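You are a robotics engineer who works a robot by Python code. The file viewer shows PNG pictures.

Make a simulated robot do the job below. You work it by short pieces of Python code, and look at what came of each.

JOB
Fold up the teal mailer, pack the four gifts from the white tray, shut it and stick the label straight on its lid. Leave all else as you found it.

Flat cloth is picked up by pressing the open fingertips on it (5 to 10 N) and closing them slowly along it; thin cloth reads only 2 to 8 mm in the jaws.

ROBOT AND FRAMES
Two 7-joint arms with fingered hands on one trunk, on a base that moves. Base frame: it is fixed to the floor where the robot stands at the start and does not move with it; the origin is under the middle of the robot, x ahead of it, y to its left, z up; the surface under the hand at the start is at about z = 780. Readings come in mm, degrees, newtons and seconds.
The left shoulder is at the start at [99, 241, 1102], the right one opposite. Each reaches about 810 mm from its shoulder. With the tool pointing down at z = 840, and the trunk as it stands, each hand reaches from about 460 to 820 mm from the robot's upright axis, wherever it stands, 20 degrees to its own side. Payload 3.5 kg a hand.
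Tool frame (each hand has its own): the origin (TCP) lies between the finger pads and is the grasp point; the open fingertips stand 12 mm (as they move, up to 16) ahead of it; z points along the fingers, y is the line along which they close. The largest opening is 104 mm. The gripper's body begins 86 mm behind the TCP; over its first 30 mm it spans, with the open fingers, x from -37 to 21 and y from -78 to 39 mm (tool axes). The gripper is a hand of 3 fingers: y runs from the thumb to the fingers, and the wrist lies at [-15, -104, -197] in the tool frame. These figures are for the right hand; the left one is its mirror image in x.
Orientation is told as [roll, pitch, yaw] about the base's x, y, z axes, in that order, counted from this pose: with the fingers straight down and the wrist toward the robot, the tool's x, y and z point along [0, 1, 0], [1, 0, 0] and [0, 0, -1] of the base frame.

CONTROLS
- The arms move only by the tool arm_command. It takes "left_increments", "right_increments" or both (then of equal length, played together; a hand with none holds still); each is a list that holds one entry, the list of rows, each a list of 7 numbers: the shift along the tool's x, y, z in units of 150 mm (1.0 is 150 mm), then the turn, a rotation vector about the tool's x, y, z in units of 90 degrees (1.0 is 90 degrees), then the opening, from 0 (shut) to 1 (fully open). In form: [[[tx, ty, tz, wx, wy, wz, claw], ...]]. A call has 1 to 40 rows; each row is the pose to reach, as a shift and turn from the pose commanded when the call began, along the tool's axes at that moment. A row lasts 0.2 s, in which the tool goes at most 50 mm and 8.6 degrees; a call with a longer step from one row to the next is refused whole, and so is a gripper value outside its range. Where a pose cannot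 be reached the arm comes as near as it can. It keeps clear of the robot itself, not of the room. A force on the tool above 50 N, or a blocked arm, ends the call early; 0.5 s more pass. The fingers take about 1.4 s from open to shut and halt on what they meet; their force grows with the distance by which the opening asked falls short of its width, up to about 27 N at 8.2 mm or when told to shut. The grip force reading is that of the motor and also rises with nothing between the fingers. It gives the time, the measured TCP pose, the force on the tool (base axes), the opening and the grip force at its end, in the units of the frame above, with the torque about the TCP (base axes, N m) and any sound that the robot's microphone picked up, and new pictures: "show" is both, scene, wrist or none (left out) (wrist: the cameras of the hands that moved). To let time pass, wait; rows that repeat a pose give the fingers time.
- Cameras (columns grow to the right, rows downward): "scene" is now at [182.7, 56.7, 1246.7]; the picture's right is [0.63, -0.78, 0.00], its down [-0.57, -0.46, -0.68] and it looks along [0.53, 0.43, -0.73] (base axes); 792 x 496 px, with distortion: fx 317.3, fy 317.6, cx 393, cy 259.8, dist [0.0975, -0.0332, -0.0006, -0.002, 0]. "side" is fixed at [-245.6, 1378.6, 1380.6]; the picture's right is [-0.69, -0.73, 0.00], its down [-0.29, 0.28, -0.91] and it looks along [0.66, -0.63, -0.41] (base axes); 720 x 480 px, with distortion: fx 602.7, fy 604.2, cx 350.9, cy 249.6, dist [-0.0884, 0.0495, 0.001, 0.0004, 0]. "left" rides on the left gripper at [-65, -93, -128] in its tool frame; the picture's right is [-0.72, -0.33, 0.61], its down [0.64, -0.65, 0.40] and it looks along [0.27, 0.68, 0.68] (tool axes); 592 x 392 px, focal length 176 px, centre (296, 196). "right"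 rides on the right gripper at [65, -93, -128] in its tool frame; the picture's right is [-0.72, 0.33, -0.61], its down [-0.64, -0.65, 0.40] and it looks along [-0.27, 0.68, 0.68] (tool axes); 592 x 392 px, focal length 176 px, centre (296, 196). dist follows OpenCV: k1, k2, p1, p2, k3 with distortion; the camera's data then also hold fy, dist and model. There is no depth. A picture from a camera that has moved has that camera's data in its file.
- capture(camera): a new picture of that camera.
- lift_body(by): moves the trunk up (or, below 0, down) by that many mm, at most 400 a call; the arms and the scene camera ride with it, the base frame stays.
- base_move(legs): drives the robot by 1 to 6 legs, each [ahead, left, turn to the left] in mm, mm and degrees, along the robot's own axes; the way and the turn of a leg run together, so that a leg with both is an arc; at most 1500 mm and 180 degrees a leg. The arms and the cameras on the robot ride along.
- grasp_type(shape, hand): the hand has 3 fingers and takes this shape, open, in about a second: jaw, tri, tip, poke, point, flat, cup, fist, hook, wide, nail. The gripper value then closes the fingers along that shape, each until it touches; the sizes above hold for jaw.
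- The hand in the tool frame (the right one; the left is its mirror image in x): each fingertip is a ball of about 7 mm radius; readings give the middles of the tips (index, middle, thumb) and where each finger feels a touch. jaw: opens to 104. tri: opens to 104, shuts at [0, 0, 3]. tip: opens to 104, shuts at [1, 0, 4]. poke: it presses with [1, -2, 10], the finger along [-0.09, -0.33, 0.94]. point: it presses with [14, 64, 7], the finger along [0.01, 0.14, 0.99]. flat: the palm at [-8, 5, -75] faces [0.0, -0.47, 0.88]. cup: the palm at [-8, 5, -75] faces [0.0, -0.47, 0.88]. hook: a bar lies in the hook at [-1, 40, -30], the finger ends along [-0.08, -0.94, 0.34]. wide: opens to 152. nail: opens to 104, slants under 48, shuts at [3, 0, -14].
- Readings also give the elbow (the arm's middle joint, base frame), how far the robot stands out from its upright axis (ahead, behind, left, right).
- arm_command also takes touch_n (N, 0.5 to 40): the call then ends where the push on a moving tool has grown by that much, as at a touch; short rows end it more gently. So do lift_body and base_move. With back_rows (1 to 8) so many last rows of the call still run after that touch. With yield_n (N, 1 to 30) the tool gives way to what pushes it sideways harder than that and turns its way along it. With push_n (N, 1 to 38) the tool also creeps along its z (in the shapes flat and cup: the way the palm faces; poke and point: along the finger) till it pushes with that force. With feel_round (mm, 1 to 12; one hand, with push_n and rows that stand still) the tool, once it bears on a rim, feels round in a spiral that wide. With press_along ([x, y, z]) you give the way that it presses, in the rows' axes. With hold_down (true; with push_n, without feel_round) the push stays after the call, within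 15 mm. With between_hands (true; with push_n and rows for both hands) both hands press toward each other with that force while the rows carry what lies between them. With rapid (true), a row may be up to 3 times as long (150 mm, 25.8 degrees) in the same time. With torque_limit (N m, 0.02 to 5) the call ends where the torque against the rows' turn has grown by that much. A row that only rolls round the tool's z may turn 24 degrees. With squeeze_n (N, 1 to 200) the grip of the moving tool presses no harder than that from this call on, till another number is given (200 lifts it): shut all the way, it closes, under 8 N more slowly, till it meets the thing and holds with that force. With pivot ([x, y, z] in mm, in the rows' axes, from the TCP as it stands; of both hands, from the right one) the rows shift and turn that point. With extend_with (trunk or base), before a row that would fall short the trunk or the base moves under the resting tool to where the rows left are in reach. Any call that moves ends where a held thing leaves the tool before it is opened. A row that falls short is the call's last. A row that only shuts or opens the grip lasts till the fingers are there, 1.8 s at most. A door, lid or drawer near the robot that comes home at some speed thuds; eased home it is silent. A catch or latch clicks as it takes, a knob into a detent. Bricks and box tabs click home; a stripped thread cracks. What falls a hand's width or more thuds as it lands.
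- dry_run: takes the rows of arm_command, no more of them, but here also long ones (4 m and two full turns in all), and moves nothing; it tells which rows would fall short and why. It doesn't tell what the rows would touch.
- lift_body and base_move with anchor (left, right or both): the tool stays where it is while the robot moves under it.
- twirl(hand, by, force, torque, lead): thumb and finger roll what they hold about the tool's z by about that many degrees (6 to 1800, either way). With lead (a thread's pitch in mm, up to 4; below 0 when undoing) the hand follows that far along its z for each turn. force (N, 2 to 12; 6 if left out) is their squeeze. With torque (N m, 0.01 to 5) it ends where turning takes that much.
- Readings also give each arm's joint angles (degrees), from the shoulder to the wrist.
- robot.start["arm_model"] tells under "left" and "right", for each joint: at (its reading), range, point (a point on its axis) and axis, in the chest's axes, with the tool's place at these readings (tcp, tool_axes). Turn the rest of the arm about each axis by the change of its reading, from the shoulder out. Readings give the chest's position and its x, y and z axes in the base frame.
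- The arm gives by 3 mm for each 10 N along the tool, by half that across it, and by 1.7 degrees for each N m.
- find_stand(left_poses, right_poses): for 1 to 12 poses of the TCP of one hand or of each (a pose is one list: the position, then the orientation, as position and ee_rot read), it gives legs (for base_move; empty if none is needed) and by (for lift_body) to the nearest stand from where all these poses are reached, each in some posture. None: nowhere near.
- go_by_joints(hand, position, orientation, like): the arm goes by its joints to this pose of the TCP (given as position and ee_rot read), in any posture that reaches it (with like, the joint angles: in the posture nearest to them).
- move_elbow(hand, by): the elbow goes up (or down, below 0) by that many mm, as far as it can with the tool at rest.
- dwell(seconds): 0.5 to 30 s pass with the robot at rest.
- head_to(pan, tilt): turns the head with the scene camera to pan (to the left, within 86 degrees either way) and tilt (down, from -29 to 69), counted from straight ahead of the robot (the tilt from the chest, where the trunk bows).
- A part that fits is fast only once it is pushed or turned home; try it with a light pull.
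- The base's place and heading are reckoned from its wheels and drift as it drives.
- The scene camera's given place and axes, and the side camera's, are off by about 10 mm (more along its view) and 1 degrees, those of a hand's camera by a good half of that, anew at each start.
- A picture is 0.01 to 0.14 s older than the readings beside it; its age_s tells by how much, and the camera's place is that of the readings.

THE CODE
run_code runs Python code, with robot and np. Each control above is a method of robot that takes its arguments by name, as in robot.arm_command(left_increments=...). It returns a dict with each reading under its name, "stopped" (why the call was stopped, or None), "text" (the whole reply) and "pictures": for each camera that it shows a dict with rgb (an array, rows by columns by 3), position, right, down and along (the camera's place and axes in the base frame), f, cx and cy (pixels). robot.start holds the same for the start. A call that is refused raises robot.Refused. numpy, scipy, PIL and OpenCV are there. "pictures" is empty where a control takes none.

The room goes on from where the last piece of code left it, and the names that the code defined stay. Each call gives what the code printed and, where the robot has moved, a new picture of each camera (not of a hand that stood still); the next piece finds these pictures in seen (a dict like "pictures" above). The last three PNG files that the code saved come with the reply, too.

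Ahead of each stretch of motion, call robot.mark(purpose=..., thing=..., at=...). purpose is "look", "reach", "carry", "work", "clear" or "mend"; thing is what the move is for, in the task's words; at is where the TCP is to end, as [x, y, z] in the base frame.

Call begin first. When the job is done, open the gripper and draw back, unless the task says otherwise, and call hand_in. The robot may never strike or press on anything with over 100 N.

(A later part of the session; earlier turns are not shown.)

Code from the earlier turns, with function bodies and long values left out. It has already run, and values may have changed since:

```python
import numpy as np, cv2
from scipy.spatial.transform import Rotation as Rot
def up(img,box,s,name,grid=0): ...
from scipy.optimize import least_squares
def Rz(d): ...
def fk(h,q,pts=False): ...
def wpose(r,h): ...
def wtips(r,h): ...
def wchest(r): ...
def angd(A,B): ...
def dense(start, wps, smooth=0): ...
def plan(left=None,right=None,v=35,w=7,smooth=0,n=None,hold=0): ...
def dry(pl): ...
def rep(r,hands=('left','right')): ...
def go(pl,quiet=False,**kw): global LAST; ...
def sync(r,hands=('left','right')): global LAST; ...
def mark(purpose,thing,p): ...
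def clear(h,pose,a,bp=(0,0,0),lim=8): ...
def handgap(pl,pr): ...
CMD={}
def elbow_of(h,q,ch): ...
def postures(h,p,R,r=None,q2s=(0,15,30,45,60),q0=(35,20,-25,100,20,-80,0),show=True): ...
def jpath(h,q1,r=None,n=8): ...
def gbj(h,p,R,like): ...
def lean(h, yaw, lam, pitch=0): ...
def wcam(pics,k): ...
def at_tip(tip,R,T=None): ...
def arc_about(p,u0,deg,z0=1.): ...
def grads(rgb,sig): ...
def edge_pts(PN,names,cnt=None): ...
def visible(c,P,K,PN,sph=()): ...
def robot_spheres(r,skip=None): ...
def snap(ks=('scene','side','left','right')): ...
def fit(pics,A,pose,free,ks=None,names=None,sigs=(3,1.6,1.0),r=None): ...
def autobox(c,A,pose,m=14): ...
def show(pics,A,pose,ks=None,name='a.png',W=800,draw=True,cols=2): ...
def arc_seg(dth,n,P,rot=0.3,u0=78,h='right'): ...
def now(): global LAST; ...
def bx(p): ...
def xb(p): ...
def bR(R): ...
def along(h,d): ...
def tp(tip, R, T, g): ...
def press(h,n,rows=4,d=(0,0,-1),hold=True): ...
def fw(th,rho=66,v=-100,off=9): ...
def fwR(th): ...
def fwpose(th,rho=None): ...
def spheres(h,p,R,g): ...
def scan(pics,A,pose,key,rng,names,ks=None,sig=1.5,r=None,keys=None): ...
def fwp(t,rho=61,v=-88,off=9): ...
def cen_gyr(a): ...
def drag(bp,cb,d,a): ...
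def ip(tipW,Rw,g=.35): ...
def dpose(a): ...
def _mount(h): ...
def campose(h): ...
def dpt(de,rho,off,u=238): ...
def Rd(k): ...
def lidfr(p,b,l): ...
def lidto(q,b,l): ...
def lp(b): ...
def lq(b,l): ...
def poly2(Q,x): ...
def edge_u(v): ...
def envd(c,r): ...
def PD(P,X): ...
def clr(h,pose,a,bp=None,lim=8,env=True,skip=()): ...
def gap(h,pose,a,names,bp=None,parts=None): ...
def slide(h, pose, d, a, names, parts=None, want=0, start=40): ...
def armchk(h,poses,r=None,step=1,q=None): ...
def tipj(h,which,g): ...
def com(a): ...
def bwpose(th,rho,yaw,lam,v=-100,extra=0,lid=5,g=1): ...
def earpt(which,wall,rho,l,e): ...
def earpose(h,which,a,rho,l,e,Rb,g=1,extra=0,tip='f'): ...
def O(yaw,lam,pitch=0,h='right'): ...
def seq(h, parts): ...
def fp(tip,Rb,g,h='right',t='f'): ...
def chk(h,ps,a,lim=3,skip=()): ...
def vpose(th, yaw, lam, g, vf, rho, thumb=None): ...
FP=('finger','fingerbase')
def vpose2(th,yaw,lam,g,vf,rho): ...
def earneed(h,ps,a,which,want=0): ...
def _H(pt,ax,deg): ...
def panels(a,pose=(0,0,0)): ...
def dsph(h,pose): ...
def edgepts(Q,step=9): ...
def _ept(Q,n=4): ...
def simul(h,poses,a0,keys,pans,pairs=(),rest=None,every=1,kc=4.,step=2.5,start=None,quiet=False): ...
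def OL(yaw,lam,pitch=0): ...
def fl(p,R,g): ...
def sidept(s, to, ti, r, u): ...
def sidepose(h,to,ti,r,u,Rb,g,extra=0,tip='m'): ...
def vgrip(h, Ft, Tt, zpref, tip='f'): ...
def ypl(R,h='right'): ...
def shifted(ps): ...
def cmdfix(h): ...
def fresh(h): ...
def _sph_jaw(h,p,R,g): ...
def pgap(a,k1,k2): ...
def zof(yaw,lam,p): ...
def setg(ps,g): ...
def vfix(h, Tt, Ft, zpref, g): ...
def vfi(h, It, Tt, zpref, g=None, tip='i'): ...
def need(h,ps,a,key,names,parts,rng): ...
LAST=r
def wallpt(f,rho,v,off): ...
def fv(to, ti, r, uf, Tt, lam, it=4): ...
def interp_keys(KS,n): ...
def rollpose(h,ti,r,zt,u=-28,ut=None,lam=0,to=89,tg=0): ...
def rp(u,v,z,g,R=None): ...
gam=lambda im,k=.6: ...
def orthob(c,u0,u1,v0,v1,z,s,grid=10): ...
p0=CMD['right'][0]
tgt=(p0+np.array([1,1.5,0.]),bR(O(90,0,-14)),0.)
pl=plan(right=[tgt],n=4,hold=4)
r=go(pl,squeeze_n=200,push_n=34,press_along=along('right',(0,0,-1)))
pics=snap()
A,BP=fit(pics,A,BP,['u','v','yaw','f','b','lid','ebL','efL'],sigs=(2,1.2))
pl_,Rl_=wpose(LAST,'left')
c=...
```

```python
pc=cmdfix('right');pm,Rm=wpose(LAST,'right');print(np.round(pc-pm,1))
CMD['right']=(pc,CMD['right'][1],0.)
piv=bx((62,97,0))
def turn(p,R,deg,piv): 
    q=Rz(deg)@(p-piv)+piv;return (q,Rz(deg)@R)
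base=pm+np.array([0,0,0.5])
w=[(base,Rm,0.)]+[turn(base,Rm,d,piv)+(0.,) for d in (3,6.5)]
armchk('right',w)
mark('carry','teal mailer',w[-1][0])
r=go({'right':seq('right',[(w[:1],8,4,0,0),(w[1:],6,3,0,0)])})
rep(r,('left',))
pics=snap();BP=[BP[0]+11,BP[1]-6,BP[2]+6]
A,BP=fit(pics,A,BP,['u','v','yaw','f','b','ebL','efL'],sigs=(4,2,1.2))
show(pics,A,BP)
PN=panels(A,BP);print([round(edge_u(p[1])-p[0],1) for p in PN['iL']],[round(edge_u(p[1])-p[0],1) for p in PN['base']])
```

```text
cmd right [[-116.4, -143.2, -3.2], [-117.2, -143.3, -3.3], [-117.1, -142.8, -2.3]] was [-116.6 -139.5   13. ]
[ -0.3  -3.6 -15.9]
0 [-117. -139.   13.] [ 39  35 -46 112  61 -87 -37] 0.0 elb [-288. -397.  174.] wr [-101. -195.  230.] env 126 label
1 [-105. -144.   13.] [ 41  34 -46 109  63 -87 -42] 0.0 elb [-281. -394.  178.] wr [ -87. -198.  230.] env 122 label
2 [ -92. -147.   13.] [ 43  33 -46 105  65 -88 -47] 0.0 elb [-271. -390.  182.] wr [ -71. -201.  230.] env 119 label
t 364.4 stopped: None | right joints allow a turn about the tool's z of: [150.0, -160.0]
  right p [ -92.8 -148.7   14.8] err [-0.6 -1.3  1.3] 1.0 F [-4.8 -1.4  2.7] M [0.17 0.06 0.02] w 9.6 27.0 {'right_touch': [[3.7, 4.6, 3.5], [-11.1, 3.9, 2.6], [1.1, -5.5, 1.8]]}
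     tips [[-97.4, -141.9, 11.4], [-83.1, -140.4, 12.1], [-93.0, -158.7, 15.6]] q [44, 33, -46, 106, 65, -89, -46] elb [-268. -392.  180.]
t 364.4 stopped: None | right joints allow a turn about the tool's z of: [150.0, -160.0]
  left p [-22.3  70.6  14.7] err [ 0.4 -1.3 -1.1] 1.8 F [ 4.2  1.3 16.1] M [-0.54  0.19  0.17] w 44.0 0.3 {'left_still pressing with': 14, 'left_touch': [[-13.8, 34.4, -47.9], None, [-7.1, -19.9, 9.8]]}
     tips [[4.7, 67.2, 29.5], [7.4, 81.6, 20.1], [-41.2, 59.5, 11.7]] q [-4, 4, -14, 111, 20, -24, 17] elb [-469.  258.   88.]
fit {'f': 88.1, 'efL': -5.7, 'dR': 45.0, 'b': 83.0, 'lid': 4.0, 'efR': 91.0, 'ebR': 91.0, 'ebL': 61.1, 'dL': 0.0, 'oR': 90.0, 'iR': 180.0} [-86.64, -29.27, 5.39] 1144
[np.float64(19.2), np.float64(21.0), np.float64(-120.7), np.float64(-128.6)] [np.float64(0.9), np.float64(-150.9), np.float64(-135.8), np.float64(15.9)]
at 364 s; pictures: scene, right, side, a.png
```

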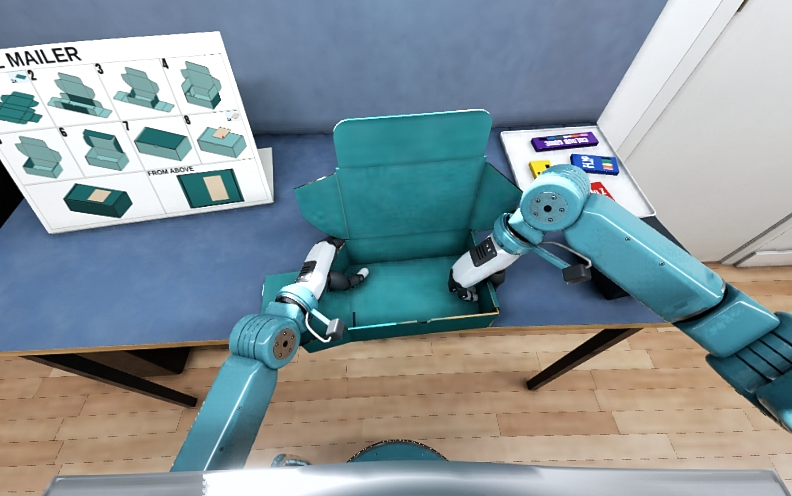

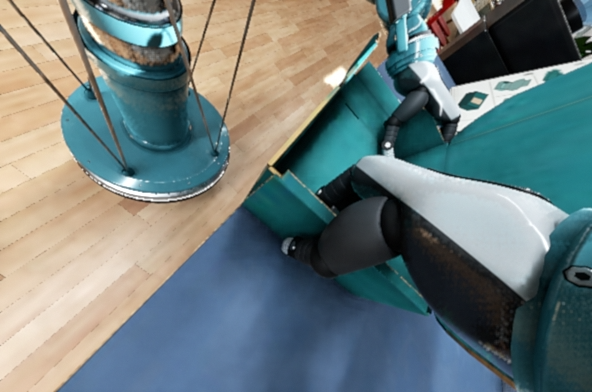

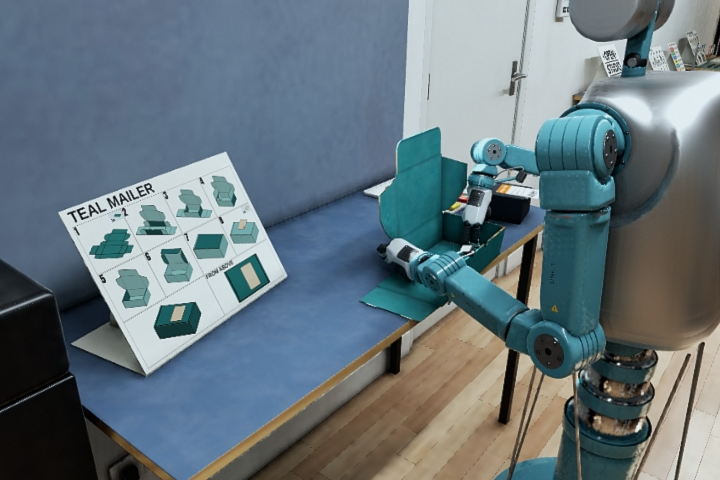

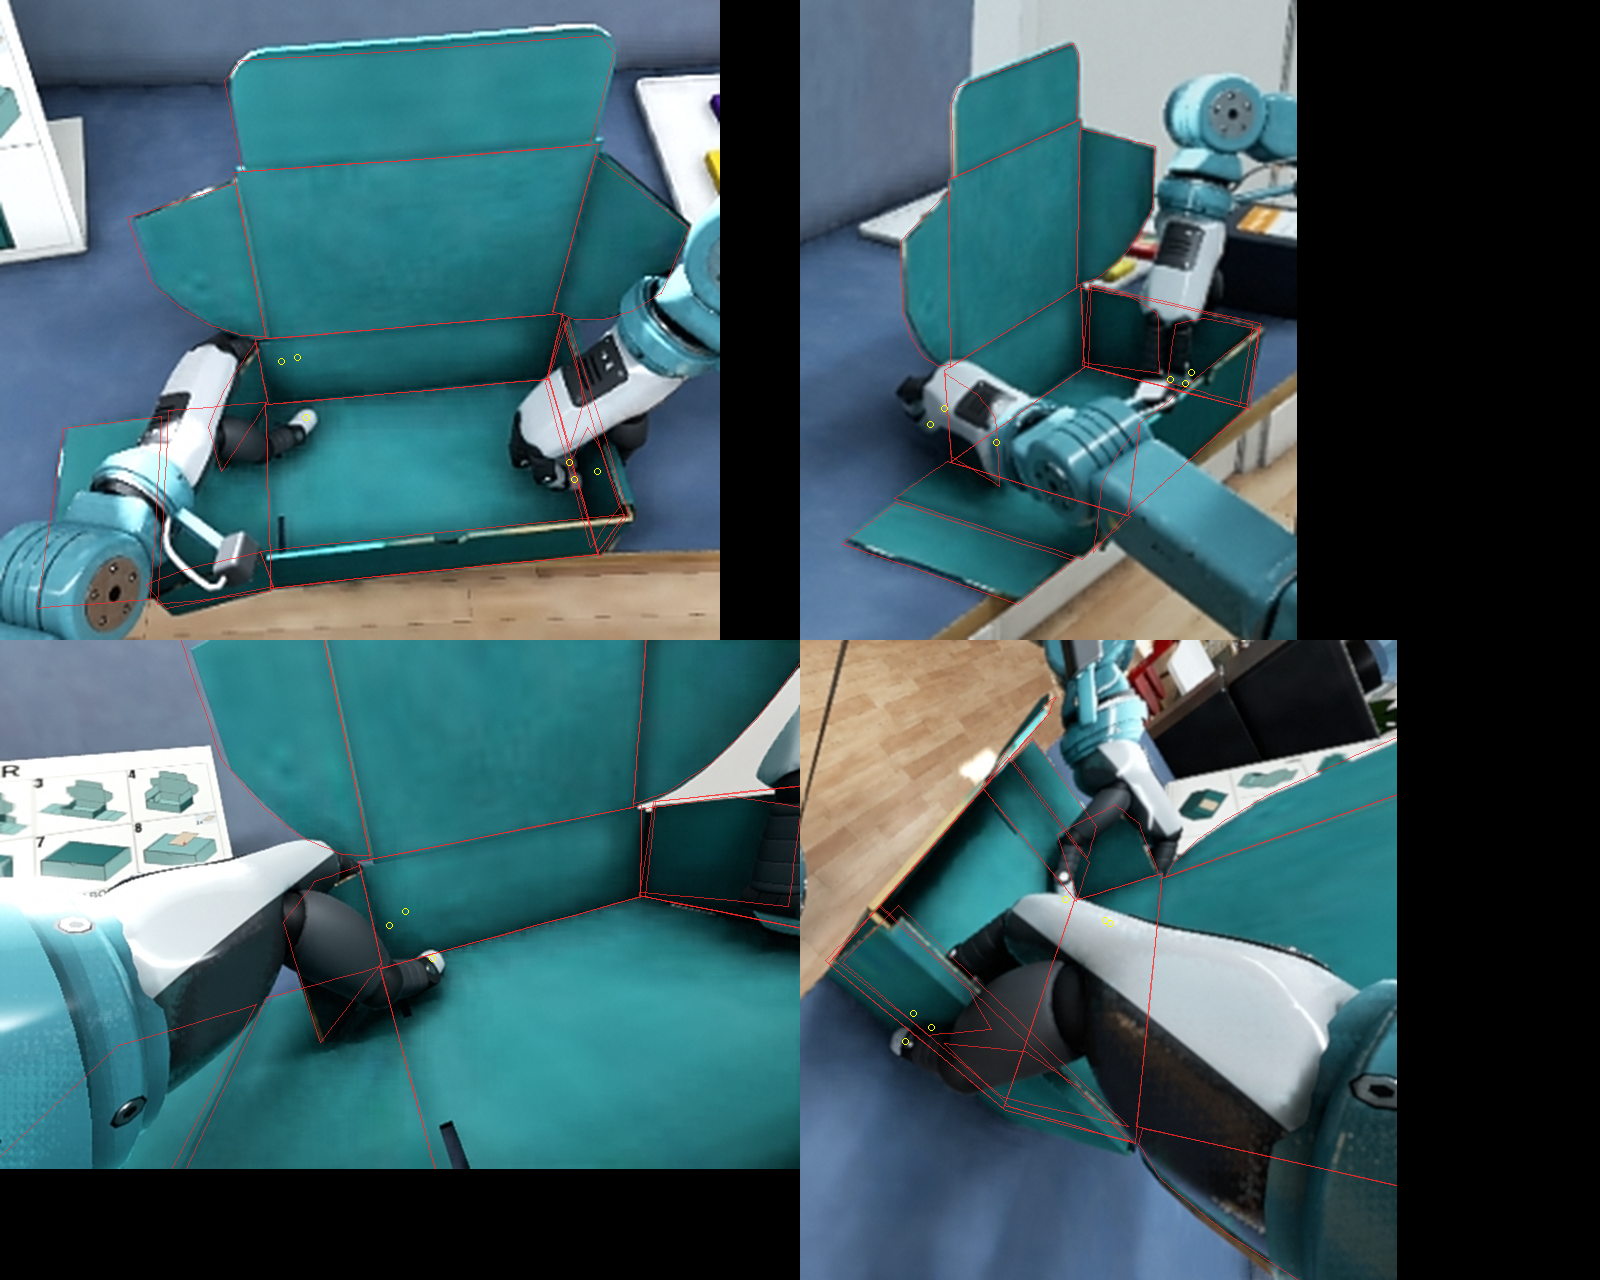

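```python
code='''
def _tmpl(h):
    a=spheres(h,np.zeros(3),np.eye(3),0.);b=spheres(h,np.zeros(3),np.eye(3),1.)
    C0=np.array([s[0] for s in a]);C1=np.array([s[0] for s in b])-C0;return C0,C1,np.array([s[1] for s in a]),np.array([s[2] for s in a])
def tabd(X): return np.hypot(np.maximum(edge_u(X[:,1])-X[:,0],0),np.maximum(X[:,2],0))+np.minimum(X[:,2],0)*(X[:,0]>edge_u(X[:,1]))
def optpath(h,P0,P1,init,a,names,margin=6,ns=7,wR=1.2,wg=40,wl=.12,ramp=(1,1),fixg=False,extra=None,it=30,wc=1.):
    C0,C1,rad,N=_tmpl(h);PN=panels(a,BP);n=len(init);R0=P0[1]
    enc=lambda P:np.r_[P[0],np.degrees(Rot.from_matrix(R0.T@P[1]).as_rotvec())*wR,P[2]*wg]
    e0,e1=enc(P0),enc(P1);x0=np.array([enc(p) for p in init]);t=np.arange(1,ns+1)/ns
    M=(n+1)*ns;s=np.arange(1,M+1)/ns;mg=margin*np.minimum(1,np.minimum(s/max(ramp[0],1e-6),(n+1-s)/max(ramp[1],1e-6)))
    def res(x):
        E=np.vstack([e0,x.reshape(n,7),e1]);Q=np.concatenate([u+(v-u)*t[:,None] for u,v in zip(E[:-1],E[1:])])
        Rm=R0@Rot.from_rotvec(np.radians(Q[:,3:6]/wR)).as_matrix();C_=C0[None]+C1[None]*(Q[:,6]/wg)[:,None,None]
        X=(Q[:,None,:3]+np.einsum('mij,mkj->mki',Rm,C_)).reshape(-1,3);rr=np.tile(rad,M);mm=np.repeat(mg,len(rad))
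        d=np.min([PD(PN[k],X)-1.2 for k in names]+[tabd(X)]+([extra(X)] if extra else []),0)-rr
        o=[wc*np.minimum(d-mm,0),(wl*np.diff(E,axis=0)).ravel(),wl*.7*np.diff(E,2,axis=0).ravel(),5*np.maximum(E[:,6]-wg,0),5*np.minimum(E[:,6],0)]
        if fixg:o.append(3*(x.reshape(n,7)[:,6]-x0[:,6]))
        return np.concatenate(o)
    sl=least_squares(res,x0.ravel(),max_nfev=it,diff_step=None,x_scale=10.,method='trf')
    out=[(v[:3],R0@Rot.from_rotvec(np.radians(v[3:6]/wR)).as_matrix(),float(np.clip(v[6]/wg,0,1))) for v in sl.x.reshape(n,7)]
    print('cost',round(sl.cost,1));return out+[P1]
def desc(h,ps,a=None,lim=4,skip=()):
    for i,p in enumerate(ps):
        print(i,np.round(xb(p[0])).astype(int).tolist(),round(float(p[2]),2),ypl(p[1],h),[np.round(xb(p[0]+p[1]@tipj(h,t,p[2]))).astype(int).tolist() for t in 'imt'],'' if a is None else clr(h,p,a(i) if callable(a) else a,lim=lim,skip=skip))
'''
open('lib15.py','w').write(code);exec(code)
A['ebL']=63;A['f']=87;A['b']=84;A['lid']=3
# both-ears stroke
Re=OL(0,-40,8)
def two(v,g,du=0,z=44,R=None): 
    R=Re if R is None else R
    return tp((du,v,z),R,(0,0,3),g)
for e in (64,90,110,125,137):
    a=dict(A,efL=e,ebL=e)
    # slide along -v till either touches
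    for g in (.5,):
        ps=two(100,g,du=-1)
        _,s1=slide('left',ps,(0,1,0),a,['efL'],parts=('thumb','thumbbase'),start=70)
        _,s2=slide('left',ps,(0,1,0),a,['ebL'],parts=FP,start=70)
        print(e,g,100+s1,100+s2,clr('left',two(100+min(s1,s2),g,-1),a,lim=4))
armchk('left',[two(150,.5,-60),two(140,.5,-1),two(85,.5,-1)])
```

```text
64 0.5 145.6 153.5 {'thumb/efL': 0.0, 'finger/ebL': -7.1}
90 0.5 123.4 128.4 {'thumb/efL': 0.0, 'finger/ebL': -5.0}
110 0.5 108.1 111.0 {'thumb/efL': -0.0, 'finger/ebL': -2.7}
125 0.5 95.0 95.7 {'thumb/efL': 0.1, 'finger/ebL': -0.5}
137 0.5 80.9 79.3 {'thumb/efL': -1.1, 'finger/ebL': 0.1}
0 [-161.  116.   46.] [-24  14  -6 140  27 -49  27] 0.0 elb [-564.  310.  125.] wr [-297.  243.  172.] env 170 table
1 [-101.  112.   46.] [-10  12  -7 132  28 -55  29] 0.0 elb [-500.  302.   99.] wr [-237.  238.  172.] env 139 table
2 [-96.  57.  46.] [ -8   4 -14 130  16 -57  30] 0.0 elb [-491.  252.   91.] wr [-232.  183.  172.] env 138 table
at 364 s; pictures: none, as the robot has not moved
```

```python
pcl=cmdfix('left');pm,Rm=wpose(LAST,'left');print(np.round(pcl-pm,1))
a=dict(A,efL=-8)
P0=(pm+np.array([0,3,9.]),Rm,.44)
P1=two(166,.5,-72)
init=[tp((55,135,38),OL(8,-42,18),(0,0,0),.7),tp((25,185,62),OL(4,-42,12),(0,0,0),.6),tp((-35,200,85),OL(0,-40,8),(0,0,0),.5),tp((-72,185,72),Re,(0,0,0),.5)]
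WP=optpath('left',P0,P1,init,a,['back','lid','dL','ebL','efL','front','oL','base'],margin=7,ramp=(1.6,.5),it=40)
desc('left',[P0]+WP,a,lim=5)
d=dense(P0,WP);chk('left',d[::12],a,lim=3)
armchk('left',WP)
```

```text
cmd left [[-25.1, 70.4, 3.8], [-25.0, 71.0, 5.6], [-25.0, 71.5, 3.6]] was [-22.7  72.   15.8]
[ -2.7   0.3 -10.4]
cost 161.3
0 [74, 96, 24] 0.44 (3, 27, -39) [[100, 91, 39], [105, 104, 29], [47, 93, 8]] {'thumb/base': -1.8, 'finger/back': -1.9, 'fingerbase/back': -3.9, 'finger/lid': 2.5, 'fingerbase/lid': 2.5, 'thumbbase/ebL': -13.5, 'finger/ebL': -1.8, 'fingerbase/ebL': -3.1, 'palm/ebL': 0.6, 'finger/dL': 3.3, 'fingerbase/dL': -6.5, 'palm/dL': -4.4, 'thumb/table': 0.4}
1 [26, 135, 46] 1.0 (45, 6, -44) [[72, 172, 54], [64, 182, 42], [-15, 92, 38]] {}
2 [-5, 151, 67] 1.0 (43, -8, -42) [[43, 187, 60], [33, 195, 48], [-47, 110, 73]] {}
3 [-33, 160, 78] 1.0 (30, -15, -43) [[21, 182, 65], [12, 191, 53], [-83, 130, 92]] {}
4 [-56, 164, 68] 0.86 (14, -7, -43) [[-4, 171, 64], [-8, 182, 52], [-106, 149, 73]] {}
5 [-72, 168, 46] 0.5 (0, 8, -40) [[-40, 161, 52], [-38, 174, 41], [-106, 166, 40]] {}
  0 [74. 96. 24.] {'thumb/base': -1.8, 'finger/back': -1.9, 'fingerbase/back': -3.9, 'finger/lid': 2.5, 'fingerbase/lid': 2.5, 'thumbbase/ebL': -13.5, 'finger/ebL': -1.8, 'fingerbase/ebL': -3.1, 'palm/ebL': 0.6, 'fingerbase/dL': -6.5, 'palm/dL': -4.4, 'thumb/table': 0.4}
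  1 [ 69. 100.  26.] {'thumb/base': 0.1, 'finger/back': -2.9, 'fingerbase/back': -2.9, 'thumbbase/ebL': -6.6, 'finger/ebL': -2.9, 'fingerbase/ebL': -2.9, 'finger/dL': 1.4, 'fingerbase/dL': -4.7, 'thumb/table': 2.3}
  2 [ 64. 104.  28.] {'thumb/base': 2.4, 'finger/back': -1.4, 'fingerbase/back': 2.4, 'thumbbase/ebL': -1.7, 'finger/ebL': -1.4, 'fingerbase/ebL': 1.3, 'finger/dL': 0.7, 'fingerbase/dL': -0.1}
  3 [ 59. 108.  31.] {'finger/back': 0.9, 'finger/ebL': 0.9}
0 [-74. 108.  46.] [-19 -20 -18 128 -41 -45  70] 0.0 elb [-539.  130.  127.] wr [-262.  111.  166.] env 148 table
1 [-106.  121.   67.] [-17 -18 -15 141 -23 -69  61] 0.0 elb [-530.  143.  118.] wr [-268.  153.  217.] env 195 table
2 [-134.  127.   78.] [-10 -10  -2 141   7 -82  51] 27.2 elb [-499.  189.   97.] wr [-248.  213.  218.] env 187 table
3 [-158.  129.   68.] [-18  -8   6 141  27 -73  28] 22.9 elb [-538.  203.  107.] wr [-275.  249.  191.] env 174 table
4 [-174.  131.   46.] [-28   0   5 141  39 -56   7] 2.1 elb [-586.  245.  128.] wr [-309.  259.  169.] env 176 table
at 364 s; pictures: scene, side
```

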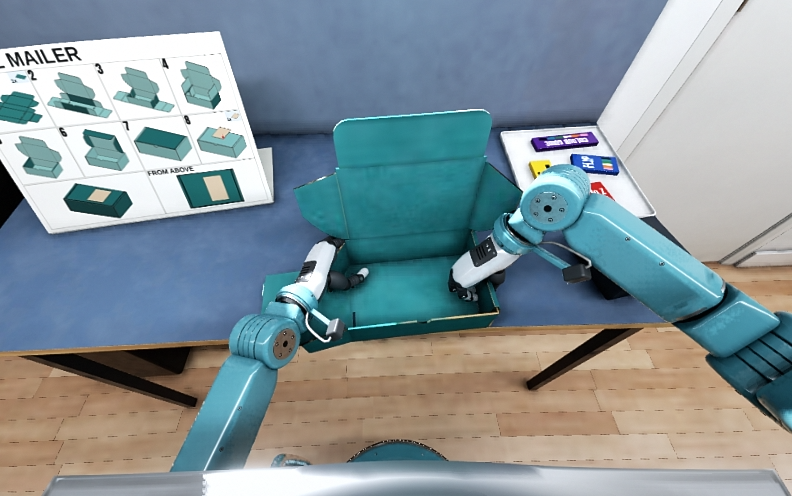

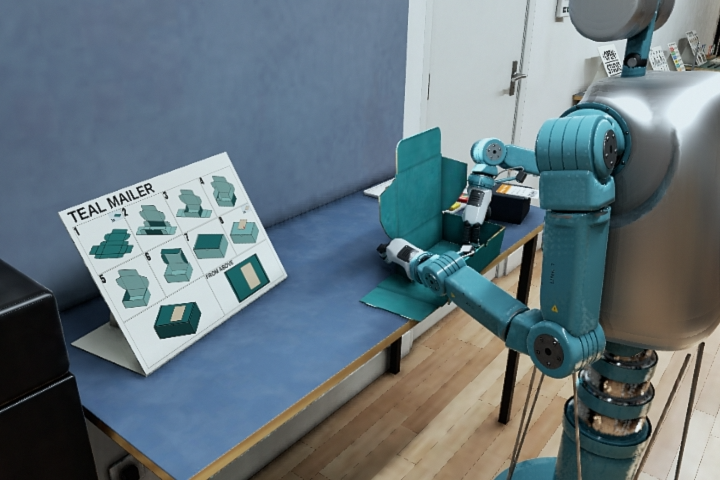

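```python
code=open('lib15.py').read().replace("if fixg:o.append","if posepen:o.append(posepen(Q[:,:3],Rm))\n        if fixg:o.append").replace("it=30,wc=1.):","it=30,wc=1.,posepen=None):")
code+='''
def shoulder(h,r=None):
    r=r or LAST;ch=wchest(r);P,RR,J,A_=fk(h,r[h+'_joint angles'],True);return (ch[0]+J@ch[1].T)[1]
def armpen(h,dmin=268,yaw=(-60,14),dmax=560):
    sh=shoulder(h);m=1 if h=='right' else -1
    def f(P,Rm):
        w=P+Rm@np.array([-15*m,-104,-197.]);d=np.linalg.norm(w-sh,axis=1);y=np.degrees(np.arctan2(Rm[:,1,1],Rm[:,0,1]))
        return np.r_[np.minimum(d-dmin,0),np.maximum(d-dmax,0),np.minimum(y-yaw[0],0),np.maximum(y-yaw[1],0)]
    return f
'''
open('lib15.py','w').write(code);exec(code)
print(shoulder('left'))
Re=OL(0,-48,8)
P1=tp((-103,166,40),OL(-8,-50,10),tipj('left','t',.5),.5)
init=[tp((55,135,38),OL(6,-42,18),(0,0,0),.8),tp((25,185,52),OL(0,-46,12),(0,0,0),.7),tp((-35,215,50),OL(-4,-50,10),(0,0,0),.5),tp((-76,200,46),OL(-8,-50,10),(0,0,0),.5)]
WP=optpath('left',P0,P1,init,a,['back','lid','dL','ebL','efL','front','oL','base'],margin=7,ramp=(1.6,.5),it=40,wR=2,posepen=armpen('left',yaw=(-60,16)))
desc('left',[P0]+WP,a,lim=5)
d=dense(P0,WP);chk('left',d[::8],a,lim=3)
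armchk('left',WP)
```

```text
[-428.39922081  240.42501187  387.0181    ]
cost 216.2
0 [74, 96, 24] 0.44 (3, 27, -39) [[100, 91, 39], [105, 104, 29], [47, 93, 8]] {'thumb/base': -1.8, 'finger/back': -1.9, 'fingerbase/back': -3.9, 'finger/lid': 2.5, 'fingerbase/lid': 2.5, 'thumbbase/ebL': -13.5, 'finger/ebL': -1.8, 'fingerbase/ebL': -3.1, 'palm/ebL': 0.6, 'finger/dL': 3.3, 'fingerbase/dL': -6.5, 'palm/dL': -4.4, 'thumb/table': 0.4}
1 [11, 167, 43] 1.0 (12, 22, -39) [[66, 171, 66], [68, 184, 56], [-42, 154, 19]] {}
2 [-14, 197, 48] 0.94 (5, 19, -40) [[39, 195, 67], [41, 208, 56], [-67, 190, 28]] {}
3 [-36, 205, 48] 0.88 (-2, 16, -42) [[14, 196, 64], [18, 208, 53], [-87, 205, 32]] {}
4 [-57, 190, 48] 0.81 (-6, 13, -45) [[-10, 178, 60], [-6, 190, 48], [-105, 194, 35]] {}
5 [-70, 163, 47] 0.5 (-8, 10, -50) [[-39, 152, 56], [-35, 162, 42], [-103, 166, 40]] {}
  0 [74. 96. 24.] {'thumb/base': -1.8, 'finger/back': -1.9, 'fingerbase/back': -3.9, 'finger/lid': 2.5, 'fingerbase/lid': 2.5, 'thumbbase/ebL': -13.5, 'finger/ebL': -1.8, 'fingerbase/ebL': -3.1, 'palm/ebL': 0.6, 'fingerbase/dL': -6.5, 'palm/dL': -4.4, 'thumb/table': 0.4}
  1 [ 66. 105.  26.] {'thumb/base': -0.8, 'finger/back': -3.6, 'fingerbase/back': -1.5, 'thumbbase/ebL': -9.6, 'finger/ebL': -3.6, 'fingerbase/ebL': -1.8, 'finger/dL': 0.4, 'fingerbase/dL': -2.7, 'thumb/table': 1.4}
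  2 [ 58. 114.  29.] {'thumb/base': 0.4, 'finger/back': -2.0, 'thumb/ebL': 2.6, 'thumbbase/ebL': -3.0, 'finger/ebL': -2.0, 'finger/dL': 2.4, 'fingerbase/dL': 2.4, 'thumb/table': 2.6}
  3 [ 50. 123.  31.] {'thumb/base': 1.6, 'finger/back': -0.1, 'finger/ebL': -0.1, 'thumb/oL': 1.6}
  4 [ 43. 131.  33.] {'thumb/oL': 2.9}
0 [-91. 138.  43.] [-21   2  -5 131  17 -33  21] 0.0 elb [-553.  251.  111.] wr [-275.  223.  136.] env 129 table
1 [-119.  165.   48.] [-24  17  -1 134  31 -34  22] 0.0 elb [-561.  328.  129.] wr [-287.  274.  149.] env 146 table
2 [-142.  171.   48.] [-26  30   1 134  46 -31  21] 0.0 elb [-553.  392.  157.] wr [-287.  306.  153.] env 148 table
3 [-161.  155.   48.] [-27  35  -2 133  54 -30  19] 0.0 elb [-547.  414.  169.] wr [-289.  308.  150.] env 147 table
4 [-172.  127.   47.] [-24  35  -6 133  57 -30  19] 0.0 elb [-541.  410.  163.] wr [-287.  293.  143.] env 141 table
at 364 s; pictures: none, as the robot has not moved
```

```python
def th(u,v,z,R,g=.5,h='left'): return tp((u,v,z),R,tipj(h,'t',g),g)
SW=[th(-80,170,40,OL(-3,-50,9)),th(-60,170,40,OL(4,-49,8)),th(-45,163,40,OL(5,-48,7)),th(-35,148,41,OL(2,-46,6)),th(-35,120,42,OL(0,-44,5)),th(-35,95,43,OL(0,-42,4)),th(-35,80,43,OL(-2,-42,4))]
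desc('left',SW)
out,rest=simul('left',SW,dict(A,efL=0,ebL=64),['efL','ebL'],['efL','ebL','front','back','dL','lid'],start=P1,step=4)
armchk('left',SW,step=2)
print(handgap(SW[-1],CMD['right']))
```

```text
0 [-47, 170, 47] 0.5 (-3, 9, -50) [[-15, 162, 54], [-12, 172, 41], [-80, 170, 40]] 
1 [-27, 174, 46] 0.5 (4, 8, -49) [[6, 170, 53], [7, 181, 40], [-60, 170, 40]] 
2 [-12, 168, 46] 0.5 (5, 7, -48) [[21, 164, 52], [22, 175, 39], [-45, 163, 40]] 
3 [-2, 151, 46] 0.5 (2, 6, -46) [[31, 145, 52], [32, 157, 39], [-35, 148, 41]] 
4 [-1, 122, 47] 0.5 (0, 5, -44) [[32, 115, 51], [33, 127, 39], [-35, 120, 42]] 
5 [-1, 97, 47] 0.5 (0, 4, -42) [[32, 90, 51], [33, 102, 39], [-35, 95, 43]] 
6 [-1, 80, 47] 0.5 (-2, 4, -42) [[31, 73, 51], [33, 85, 39], [-35, 80, 43]] 
0 [-47. 170.  47.] 0.5 {'efL': 7, 'ebL': 64} {'thumb/efL': 0.2}
1 [-27. 174.  46.] 0.5 {'efL': 27, 'ebL': 64} {'thumb/efL': 0.5}
2 [-12. 168.  46.] 0.5 {'efL': 43, 'ebL': 64} {'thumb/efL': 0.7}
3 [ -2. 151.  46.] 0.5 {'efL': 61, 'ebL': 67} {'thumb/efL': 1.0, 'finger/ebL': 0.1}
4 [ -1. 122.  47.] 0.5 {'efL': 94, 'ebL': 100} {'thumb/efL': 1.8, 'finger/ebL': 1.1}
5 [-1. 97. 47.] 0.5 {'efL': 125, 'ebL': 125} {'thumb/efL': 2.0, 'finger/ebL': 1.7}
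6 [-1. 80. 47.] 0.5 {'efL': 138, 'ebL': 138} {'thumb/efL': 1.9, 'finger/ebL': 1.6}
0 [-149.  136.   47.] [-22  30  -4 132  52 -34  24] 0.0 elb [-539.  390.  148.] wr [-277.  291.  144.] env 136 table
2 [-114.  137.   46.] [-17  18  -3 132  37 -43  32] 0.0 elb [-529.  334.  117.] wr [-259.  269.  153.] env 133 table
4 [-100.   92.   47.] [ -8  14 -10 130  28 -54  34] 0.0 elb [-487.  307.   97.] wr [-228.  228.  169.] env 133 table
6 [-96.  51.  47.] [ -4   8 -16 129  20 -60  35] 0.0 elb [-468.  275.   89.] wr [-218.  187.  176.] env 137 table
(125.5, 'finger', 'palm')
at 364 s; pictures: none, as the robot has not moved
```

```python
CMD['left']=(pcl,CMD['left'][1],CMD['left'][2])
W0=(P0[0]+Rz(BP[2])@np.array([-2,2,0.]),P0[1],.56)
mid=dense(P0,[WP[0]]);Wm=mid[int(len(mid)*.4)];Wm=(Wm[0]+[0,0,2.],Wm[1],.95)
psl=seq('left',[([W0],7,5,0,0),([Wm],11,5,0,0),(WP,26,6,6,0)])
print(len(psl));desc('left',psl,a,lim=3)
pr=(CMD['right'][0]+np.array([0,0,-8.]),CMD['right'][1],0.)
psr=plan(right=[pr],n=3)['right'];psr+= [pr]*(len(psl)-3)
pl={'left':psl,'right':psr};_=dry(pl)
```

```text
18
0 [71, 96, 11] 0.5 (4, 27, -40) [[101, 91, 27], [105, 104, 17], [42, 92, -6]] {'thumb/base': -8.7, 'cam/front': -1.4, 'finger/back': -1.4, 'fingerbase/back': -3.9, 'wrist/efL': -2.0, 'cam/efL': 0.4, 'thumbbase/ebL': -14.5, 'finger/ebL': -1.4, 'fingerbase/ebL': -4.0, 'palm/ebL': -7.2, 'fingerbase/dL': 1.3, 'thumb/table': -7.9}
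1 [71, 97, 18] 0.53 (3, 27, -39) [[102, 92, 35], [107, 105, 25], [41, 94, 0]] {'thumb/base': -8.0, 'finger/back': -1.3, 'fingerbase/back': -2.9, 'thumbbase/ebL': -14.2, 'finger/ebL': -1.3, 'fingerbase/ebL': -3.2, 'palm/ebL': -2.6, 'fingerbase/dL': -3.4, 'palm/dL': 0.2, 'thumb/table': -7.2}
2 [72, 98, 24] 0.56 (3, 27, -39) [[104, 93, 41], [108, 106, 32], [40, 95, 5]] {'thumb/base': -4.7, 'finger/back': -1.2, 'fingerbase/back': -1.8, 'thumbbase/ebL': -12.3, 'finger/ebL': -1.2, 'fingerbase/ebL': -1.2, 'palm/ebL': 2.0, 'finger/dL': 2.9, 'fingerbase/dL': -6.1, 'palm/dL': -2.0, 'thumb/table': -2.5}
3 [68, 103, 25] 0.62 (4, 27, -39) [[103, 98, 44], [107, 111, 34], [33, 99, 5]] {'thumb/base': -4.4, 'finger/back': -1.5, 'fingerbase/back': -1.5, 'thumbbase/ebL': -10.1, 'finger/ebL': -1.5, 'fingerbase/ebL': -1.5, 'finger/dL': 0.8, 'fingerbase/dL': -6.1, 'palm/dL': 2.6, 'thumb/table': -2.2}
4 [62, 109, 28] 0.72 (4, 27, -39) [[102, 105, 49], [106, 118, 39], [23, 104, 6]] {'thumb/base': -3.9, 'finger/back': 0.6, 'fingerbase/back': 2.9, 'thumbbase/ebL': -4.7, 'finger/ebL': 0.6, 'fingerbase/ebL': 2.8, 'finger/dL': -1.8, 'fingerbase/dL': -2.5, 'thumb/table': -1.7}
5 [57, 115, 30] 0.81 (5, 26, -39) [[101, 113, 53], [105, 126, 43], [13, 110, 6]] {'thumb/base': -3.3, 'thumbbase/ebL': 1.3, 'finger/dL': -0.9, 'fingerbase/dL': -0.9, 'thumb/oL': 0.4, 'thumb/table': -1.1}
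6 [51, 122, 32] 0.9 (6, 26, -39) [[100, 120, 57], [104, 133, 47], [3, 115, 7]] {'thumb/base': -2.7, 'finger/dL': 1.3, 'fingerbase/dL': 1.3, 'thumb/oL': -2.3, 'thumb/table': -0.5}
7 [48, 125, 34] 0.95 (7, 25, -39) [[100, 124, 59], [103, 137, 49], [-2, 117, 7]] {'thumb/base': -2.3, 'finger/dL': 2.7, 'fingerbase/dL': 2.7, 'thumb/oL': -2.3, 'thumb/table': -0.1}
8 [40, 135, 36] 0.96 (8, 25, -39) [[92, 135, 61], [95, 148, 50], [-11, 126, 10]] {'thumb/oL': 0.3, 'thumb/table': 2.5}
9 [24, 152, 40] 0.98 (10, 23, -39) [[78, 155, 64], [80, 168, 54], [-28, 141, 15]] {}
10 [8, 171, 44] 0.99 (11, 22, -39) [[62, 174, 66], [64, 188, 56], [-45, 159, 20]] {}
11 [-9, 190, 47] 0.95 (7, 20, -39) [[45, 189, 67], [47, 203, 56], [-61, 182, 26]] {}
12 [-24, 200, 48] 0.91 (2, 17, -40) [[28, 195, 65], [31, 208, 55], [-76, 197, 30]] {}
13 [-38, 203, 48] 0.87 (-3, 15, -42) [[13, 194, 64], [16, 206, 52], [-88, 203, 32]] {}
14 [-54, 192, 48] 0.82 (-6, 13, -45) [[-7, 180, 61], [-3, 191, 49], [-103, 195, 35]] {}
15 [-62, 180, 48] 0.69 (-7, 12, -47) [[-22, 168, 58], [-18, 179, 46], [-105, 183, 37]] {}
16 [-67, 169, 48] 0.56 (-8, 11, -49) [[-33, 157, 56], [-29, 168, 43], [-104, 172, 39]] {}
17 [-70, 163, 47] 0.5 (-8, 10, -50) [[-39, 152, 56], [-35, 162, 42], [-103, 166, 40]] {}
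DRY 18 rows: every row is in reach
left fingertips at the last pose, as now bent (base frame): [[430.0, 481.0, 836.0], [432.0, 493.0, 825.0], [381.0, 479.0, 834.0]]
right fingertips at the last pose, as now bent (base frame): [[502.0, 228.0, 781.0], [517.0, 233.0, 782.0], [509.0, 212.0, 786.0]]
at 364 s; pictures: scene, side
```

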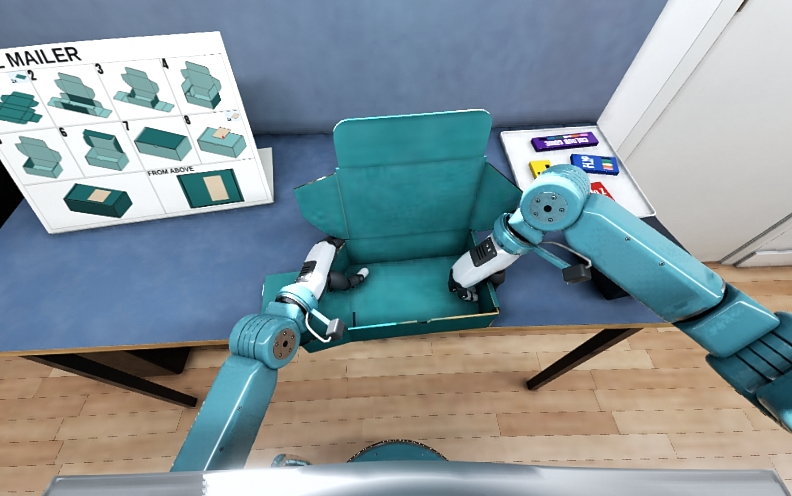

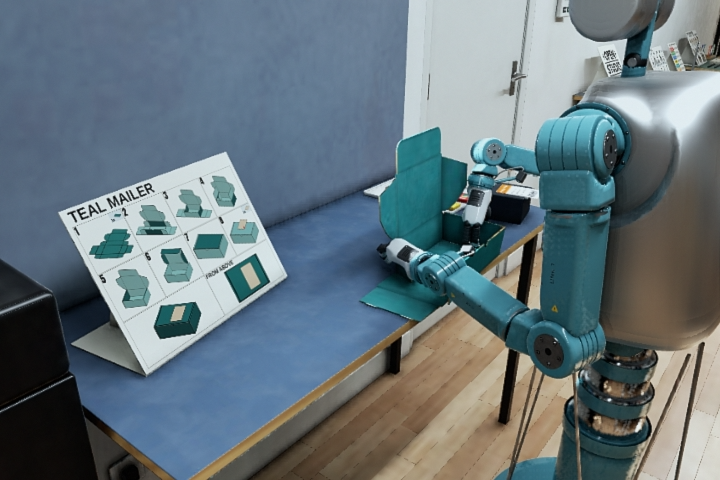

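```python
W0=(W0[0],bR(OL(3,-39,25)),.56);Wm=(Wm[0]+[0,0,-1.],bR(OL(7,-39,20)),.95)
psl=seq('left',[([W0],7,5,0,0),([Wm],11,5,0,0),(WP,26,6,6,0)])
chk('left',psl[2:],a,lim=0)
psr=plan(right=[pr],n=3)['right'];psr+= [pr]*(len(psl)-3)
mark('reach','teal mailer: left ears',psl[-1][0])
r=go({'left':psl,'right':psr})
pics=snap()
A,BP=fit(pics,dict(A,efL=-2),BP,['u','v','yaw','f','b','ebL','efL','dL'],sigs=(3,1.4))
show(pics,A,BP)
```

```text
0 [72. 98. 24.] {'thumb/base': -3.4, 'fingerbase/back': -1.1, 'thumbbase/ebL': -11.5, 'fingerbase/ebL': -0.3, 'fingerbase/dL': -7.8, 'palm/dL': -4.4, 'thumb/table': -1.2}
  1 [ 68. 103.  25.] {'thumb/base': -2.8, 'thumbbase/ebL': -11.2, 'fingerbase/dL': -5.2, 'palm/dL': -0.1, 'thumb/table': -0.6}
  2 [ 62. 109.  27.] {'thumb/base': -1.8, 'thumbbase/ebL': -6.5, 'fingerbase/dL': -3.1}
  3 [ 57. 115.  29.] {'thumb/base': -0.7}
t 368.5 stopped: None | left joints allow a turn about the tool's z of: [280.0, -30.0] / right joints allow a turn about the tool's z of: [150.0, -160.0]
  left p [-171.6  127.3   48.2] err [0.1 0.6 0.7] 3.3 F [ 0.5 -0.8  0.4] M [ 0.    0.03 -0.02] w 56.4 0.0 
     tips [[-138.8, 117.6, 55.9], [-135.5, 128.8, 43.3], [-206.8, 127.8, 39.6]] q [-20, 48, -15, 134, 39, -23, 43] elb [-501.  460.  194.]
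  right p [ -91.3 -146.6   14.6] err [0.9 0.9 9.1] 0.2 F [-1.2  2.6 14.7] M [ 0.12  0.06 -0.01] w 9.7 27.8 {'right_touch': [[7.6, 4.9, 2.9], [-10.2, 3.9, 1.7], [2.8, -6.3, 0.5]]}
     tips [[-100.6, -141.2, 12.3], [-82.6, -137.6, 11.9], [-93.5, -157.6, 14.6]] q [43, 33, -46, 106, 65, -88, -47] elb [-267. -390.  179.]
fit {'f': 86.8, 'efL': -9.6, 'dR': 45.0, 'b': 80.5, 'lid': 3.0, 'efR': 91.0, 'ebR': 91.0, 'ebL': 66.0, 'dL': 5.6, 'oR': 90.0, 'iR': 180.0} [-88.04, -30.87, 6.67] 1504
at 368 s; pictures: scene, left, side, a.png
```

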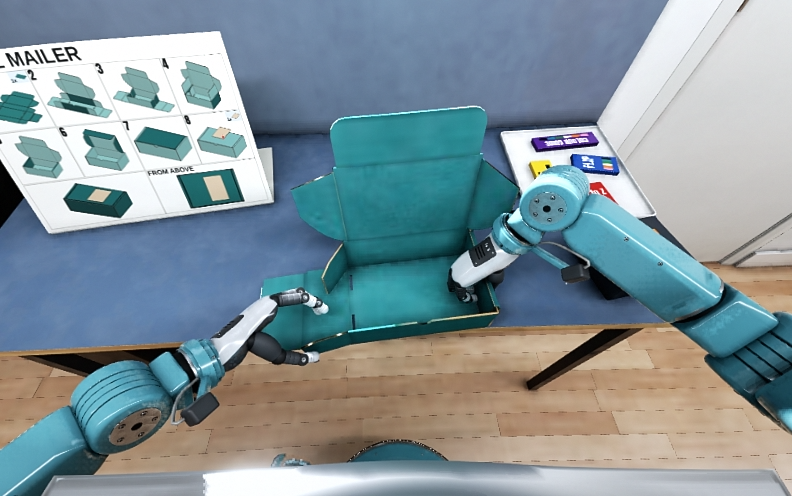

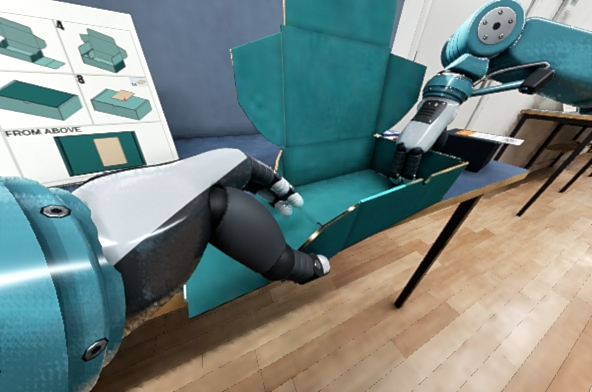

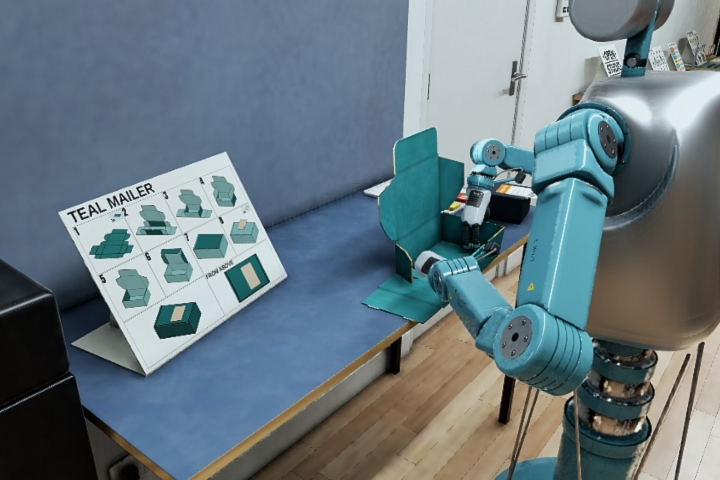

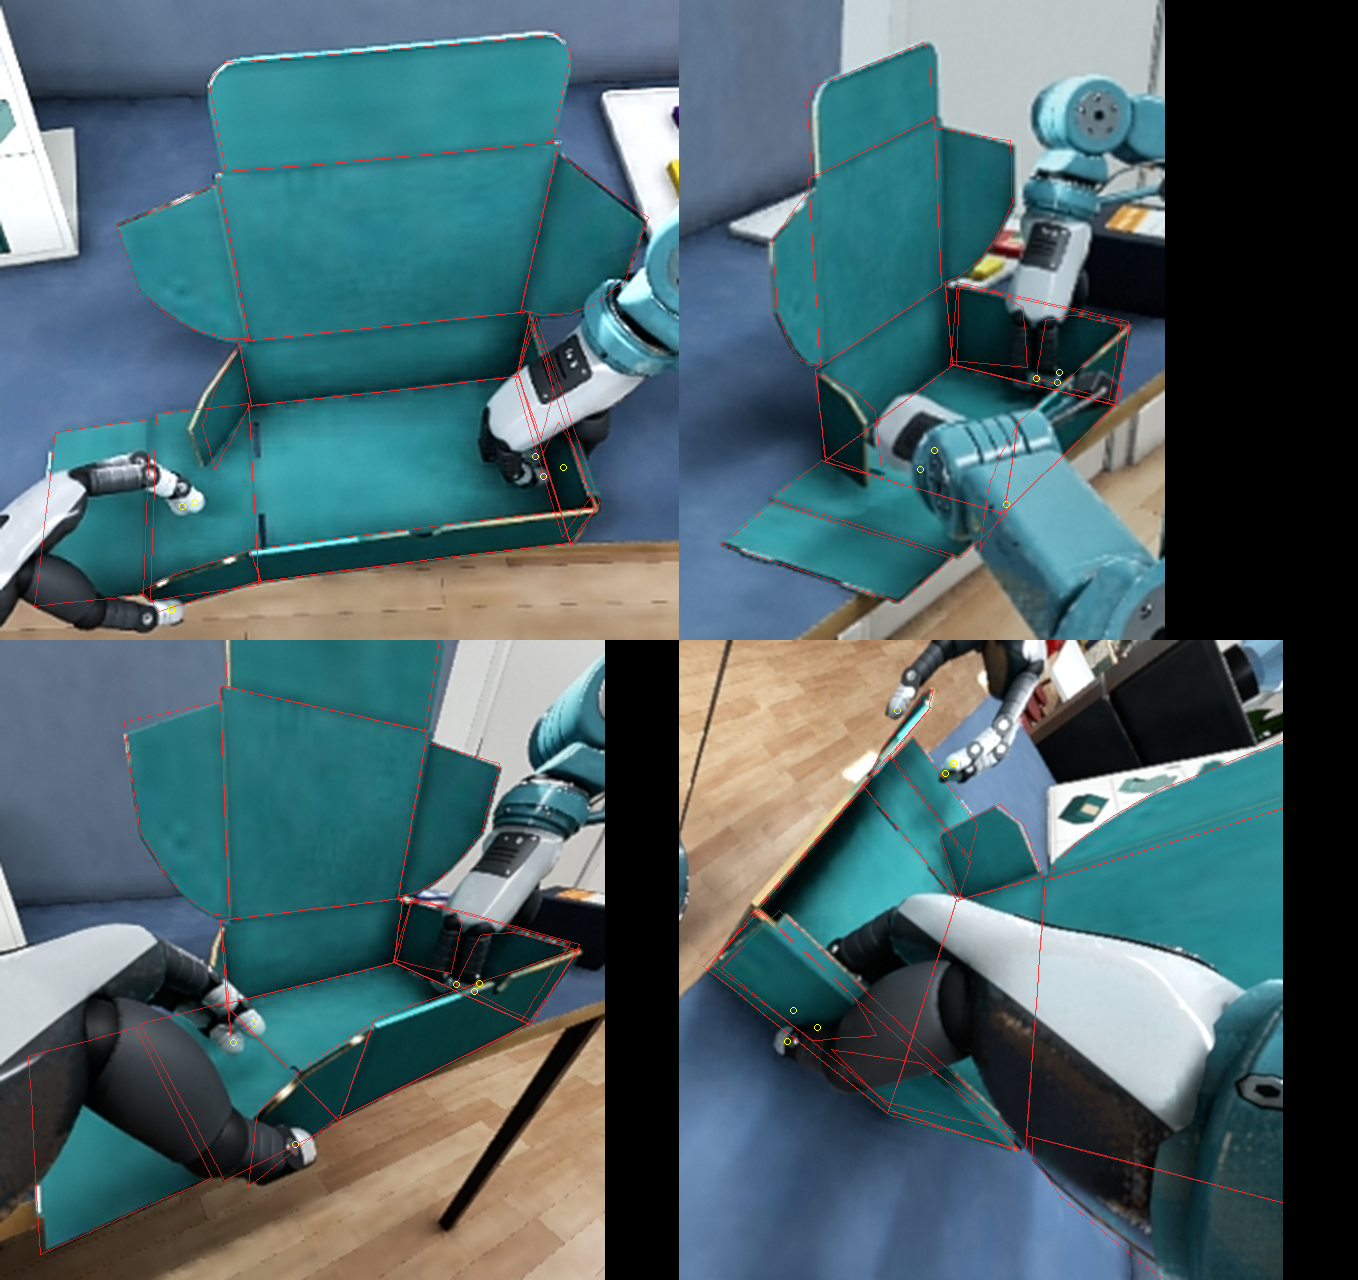

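```python
sync(LAST,('left',))
A['ebL']=scan(pics,A,BP,'ebL',np.arange(40,75,1.),['ebL'],sig=1.0)
A,BP=fit(pics,A,BP,['u','v','yaw','f','b','lid','ebL','efL','dL'],sigs=(1.2,.9))
SW=[th(-82,170,40,OL(-1,-50,9)),th(-62,172,40,OL(9,-49,8)),th(-46,165,40,OL(10,-48,7)),th(-35,149,41,OL(5,-46,6)),th(-35,120,42,OL(1,-44,5)),th(-35,95,43,OL(0,-42,4)),th(-35,76,43,OL(-1,-42,4))]
desc('left',SW)
out,rest=simul('left',SW,A,['efL','ebL'],['efL','ebL','front','back','dL','lid'],start=CMD['left'],step=4)
pl=plan(left=SW,v=14,w=5,smooth=4,hold=1);_=dry(pl)
```

```text
scan ebL [(59.0, 50), (55.0, 50)]
fit {'f': 86.5, 'efL': -9.6, 'dR': 45.0, 'b': 81.3, 'lid': 2.2, 'efR': 91.0, 'ebR': 91.0, 'ebL': 60.0, 'dL': 3.8, 'oR': 90.0, 'iR': 180.0} [-87.93, -30.89, 6.71] 1410
0 [-49, 171, 47] 0.5 (-1, 9, -50) [[-16, 164, 54], [-14, 175, 41], [-82, 170, 40]] 
1 [-29, 179, 46] 0.5 (9, 8, -49) [[4, 178, 53], [4, 189, 40], [-62, 172, 40]] 
2 [-13, 173, 46] 0.5 (10, 7, -48) [[20, 172, 52], [20, 183, 39], [-46, 165, 40]] 
3 [-2, 154, 46] 0.5 (5, 6, -46) [[32, 150, 52], [32, 161, 39], [-35, 149, 41]] 
4 [-2, 122, 47] 0.5 (1, 5, -44) [[32, 116, 51], [32, 128, 39], [-35, 120, 42]] 
5 [-1, 97, 47] 0.5 (0, 4, -42) [[32, 90, 51], [33, 102, 39], [-35, 95, 43]] 
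6 [-1, 77, 47] 0.5 (-1, 4, -42) [[32, 70, 51], [33, 82, 39], [-35, 76, 43]] 
0 [-49. 171.  47.] 0.5 {'efL': 5, 'ebL': 60} {'thumb/efL': 0.4}
1 [-29. 179.  46.] 0.5 {'efL': 24, 'ebL': 60} {'thumb/efL': 0.5}
2 [-13. 173.  46.] 0.5 {'efL': 41, 'ebL': 60} {'thumb/efL': 0.7}
3 [ -2. 154.  46.] 0.5 {'efL': 61, 'ebL': 64} {'thumb/efL': 1.0, 'finger/ebL': 0.1}
4 [ -2. 122.  47.] 0.5 {'efL': 94, 'ebL': 98} {'thumb/efL': 1.8, 'finger/ebL': 1.2}
5 [-1. 97. 47.] 0.5 {'efL': 125, 'ebL': 124} {'thumb/efL': 2.0, 'finger/ebL': 1.7}
6 [-1. 77. 47.] 0.5 {'efL': 140, 'ebL': 138} {'thumb/efL': 1.8, 'finger/ebL': 1.5}
DRY 15 rows: every row is in reach
left fingertips at the last pose, as now bent (base frame): [[517.0, 414.0, 832.0], [515.0, 426.0, 821.0], [447.0, 404.0, 824.0]]
at 368 s; pictures: scene, side
```

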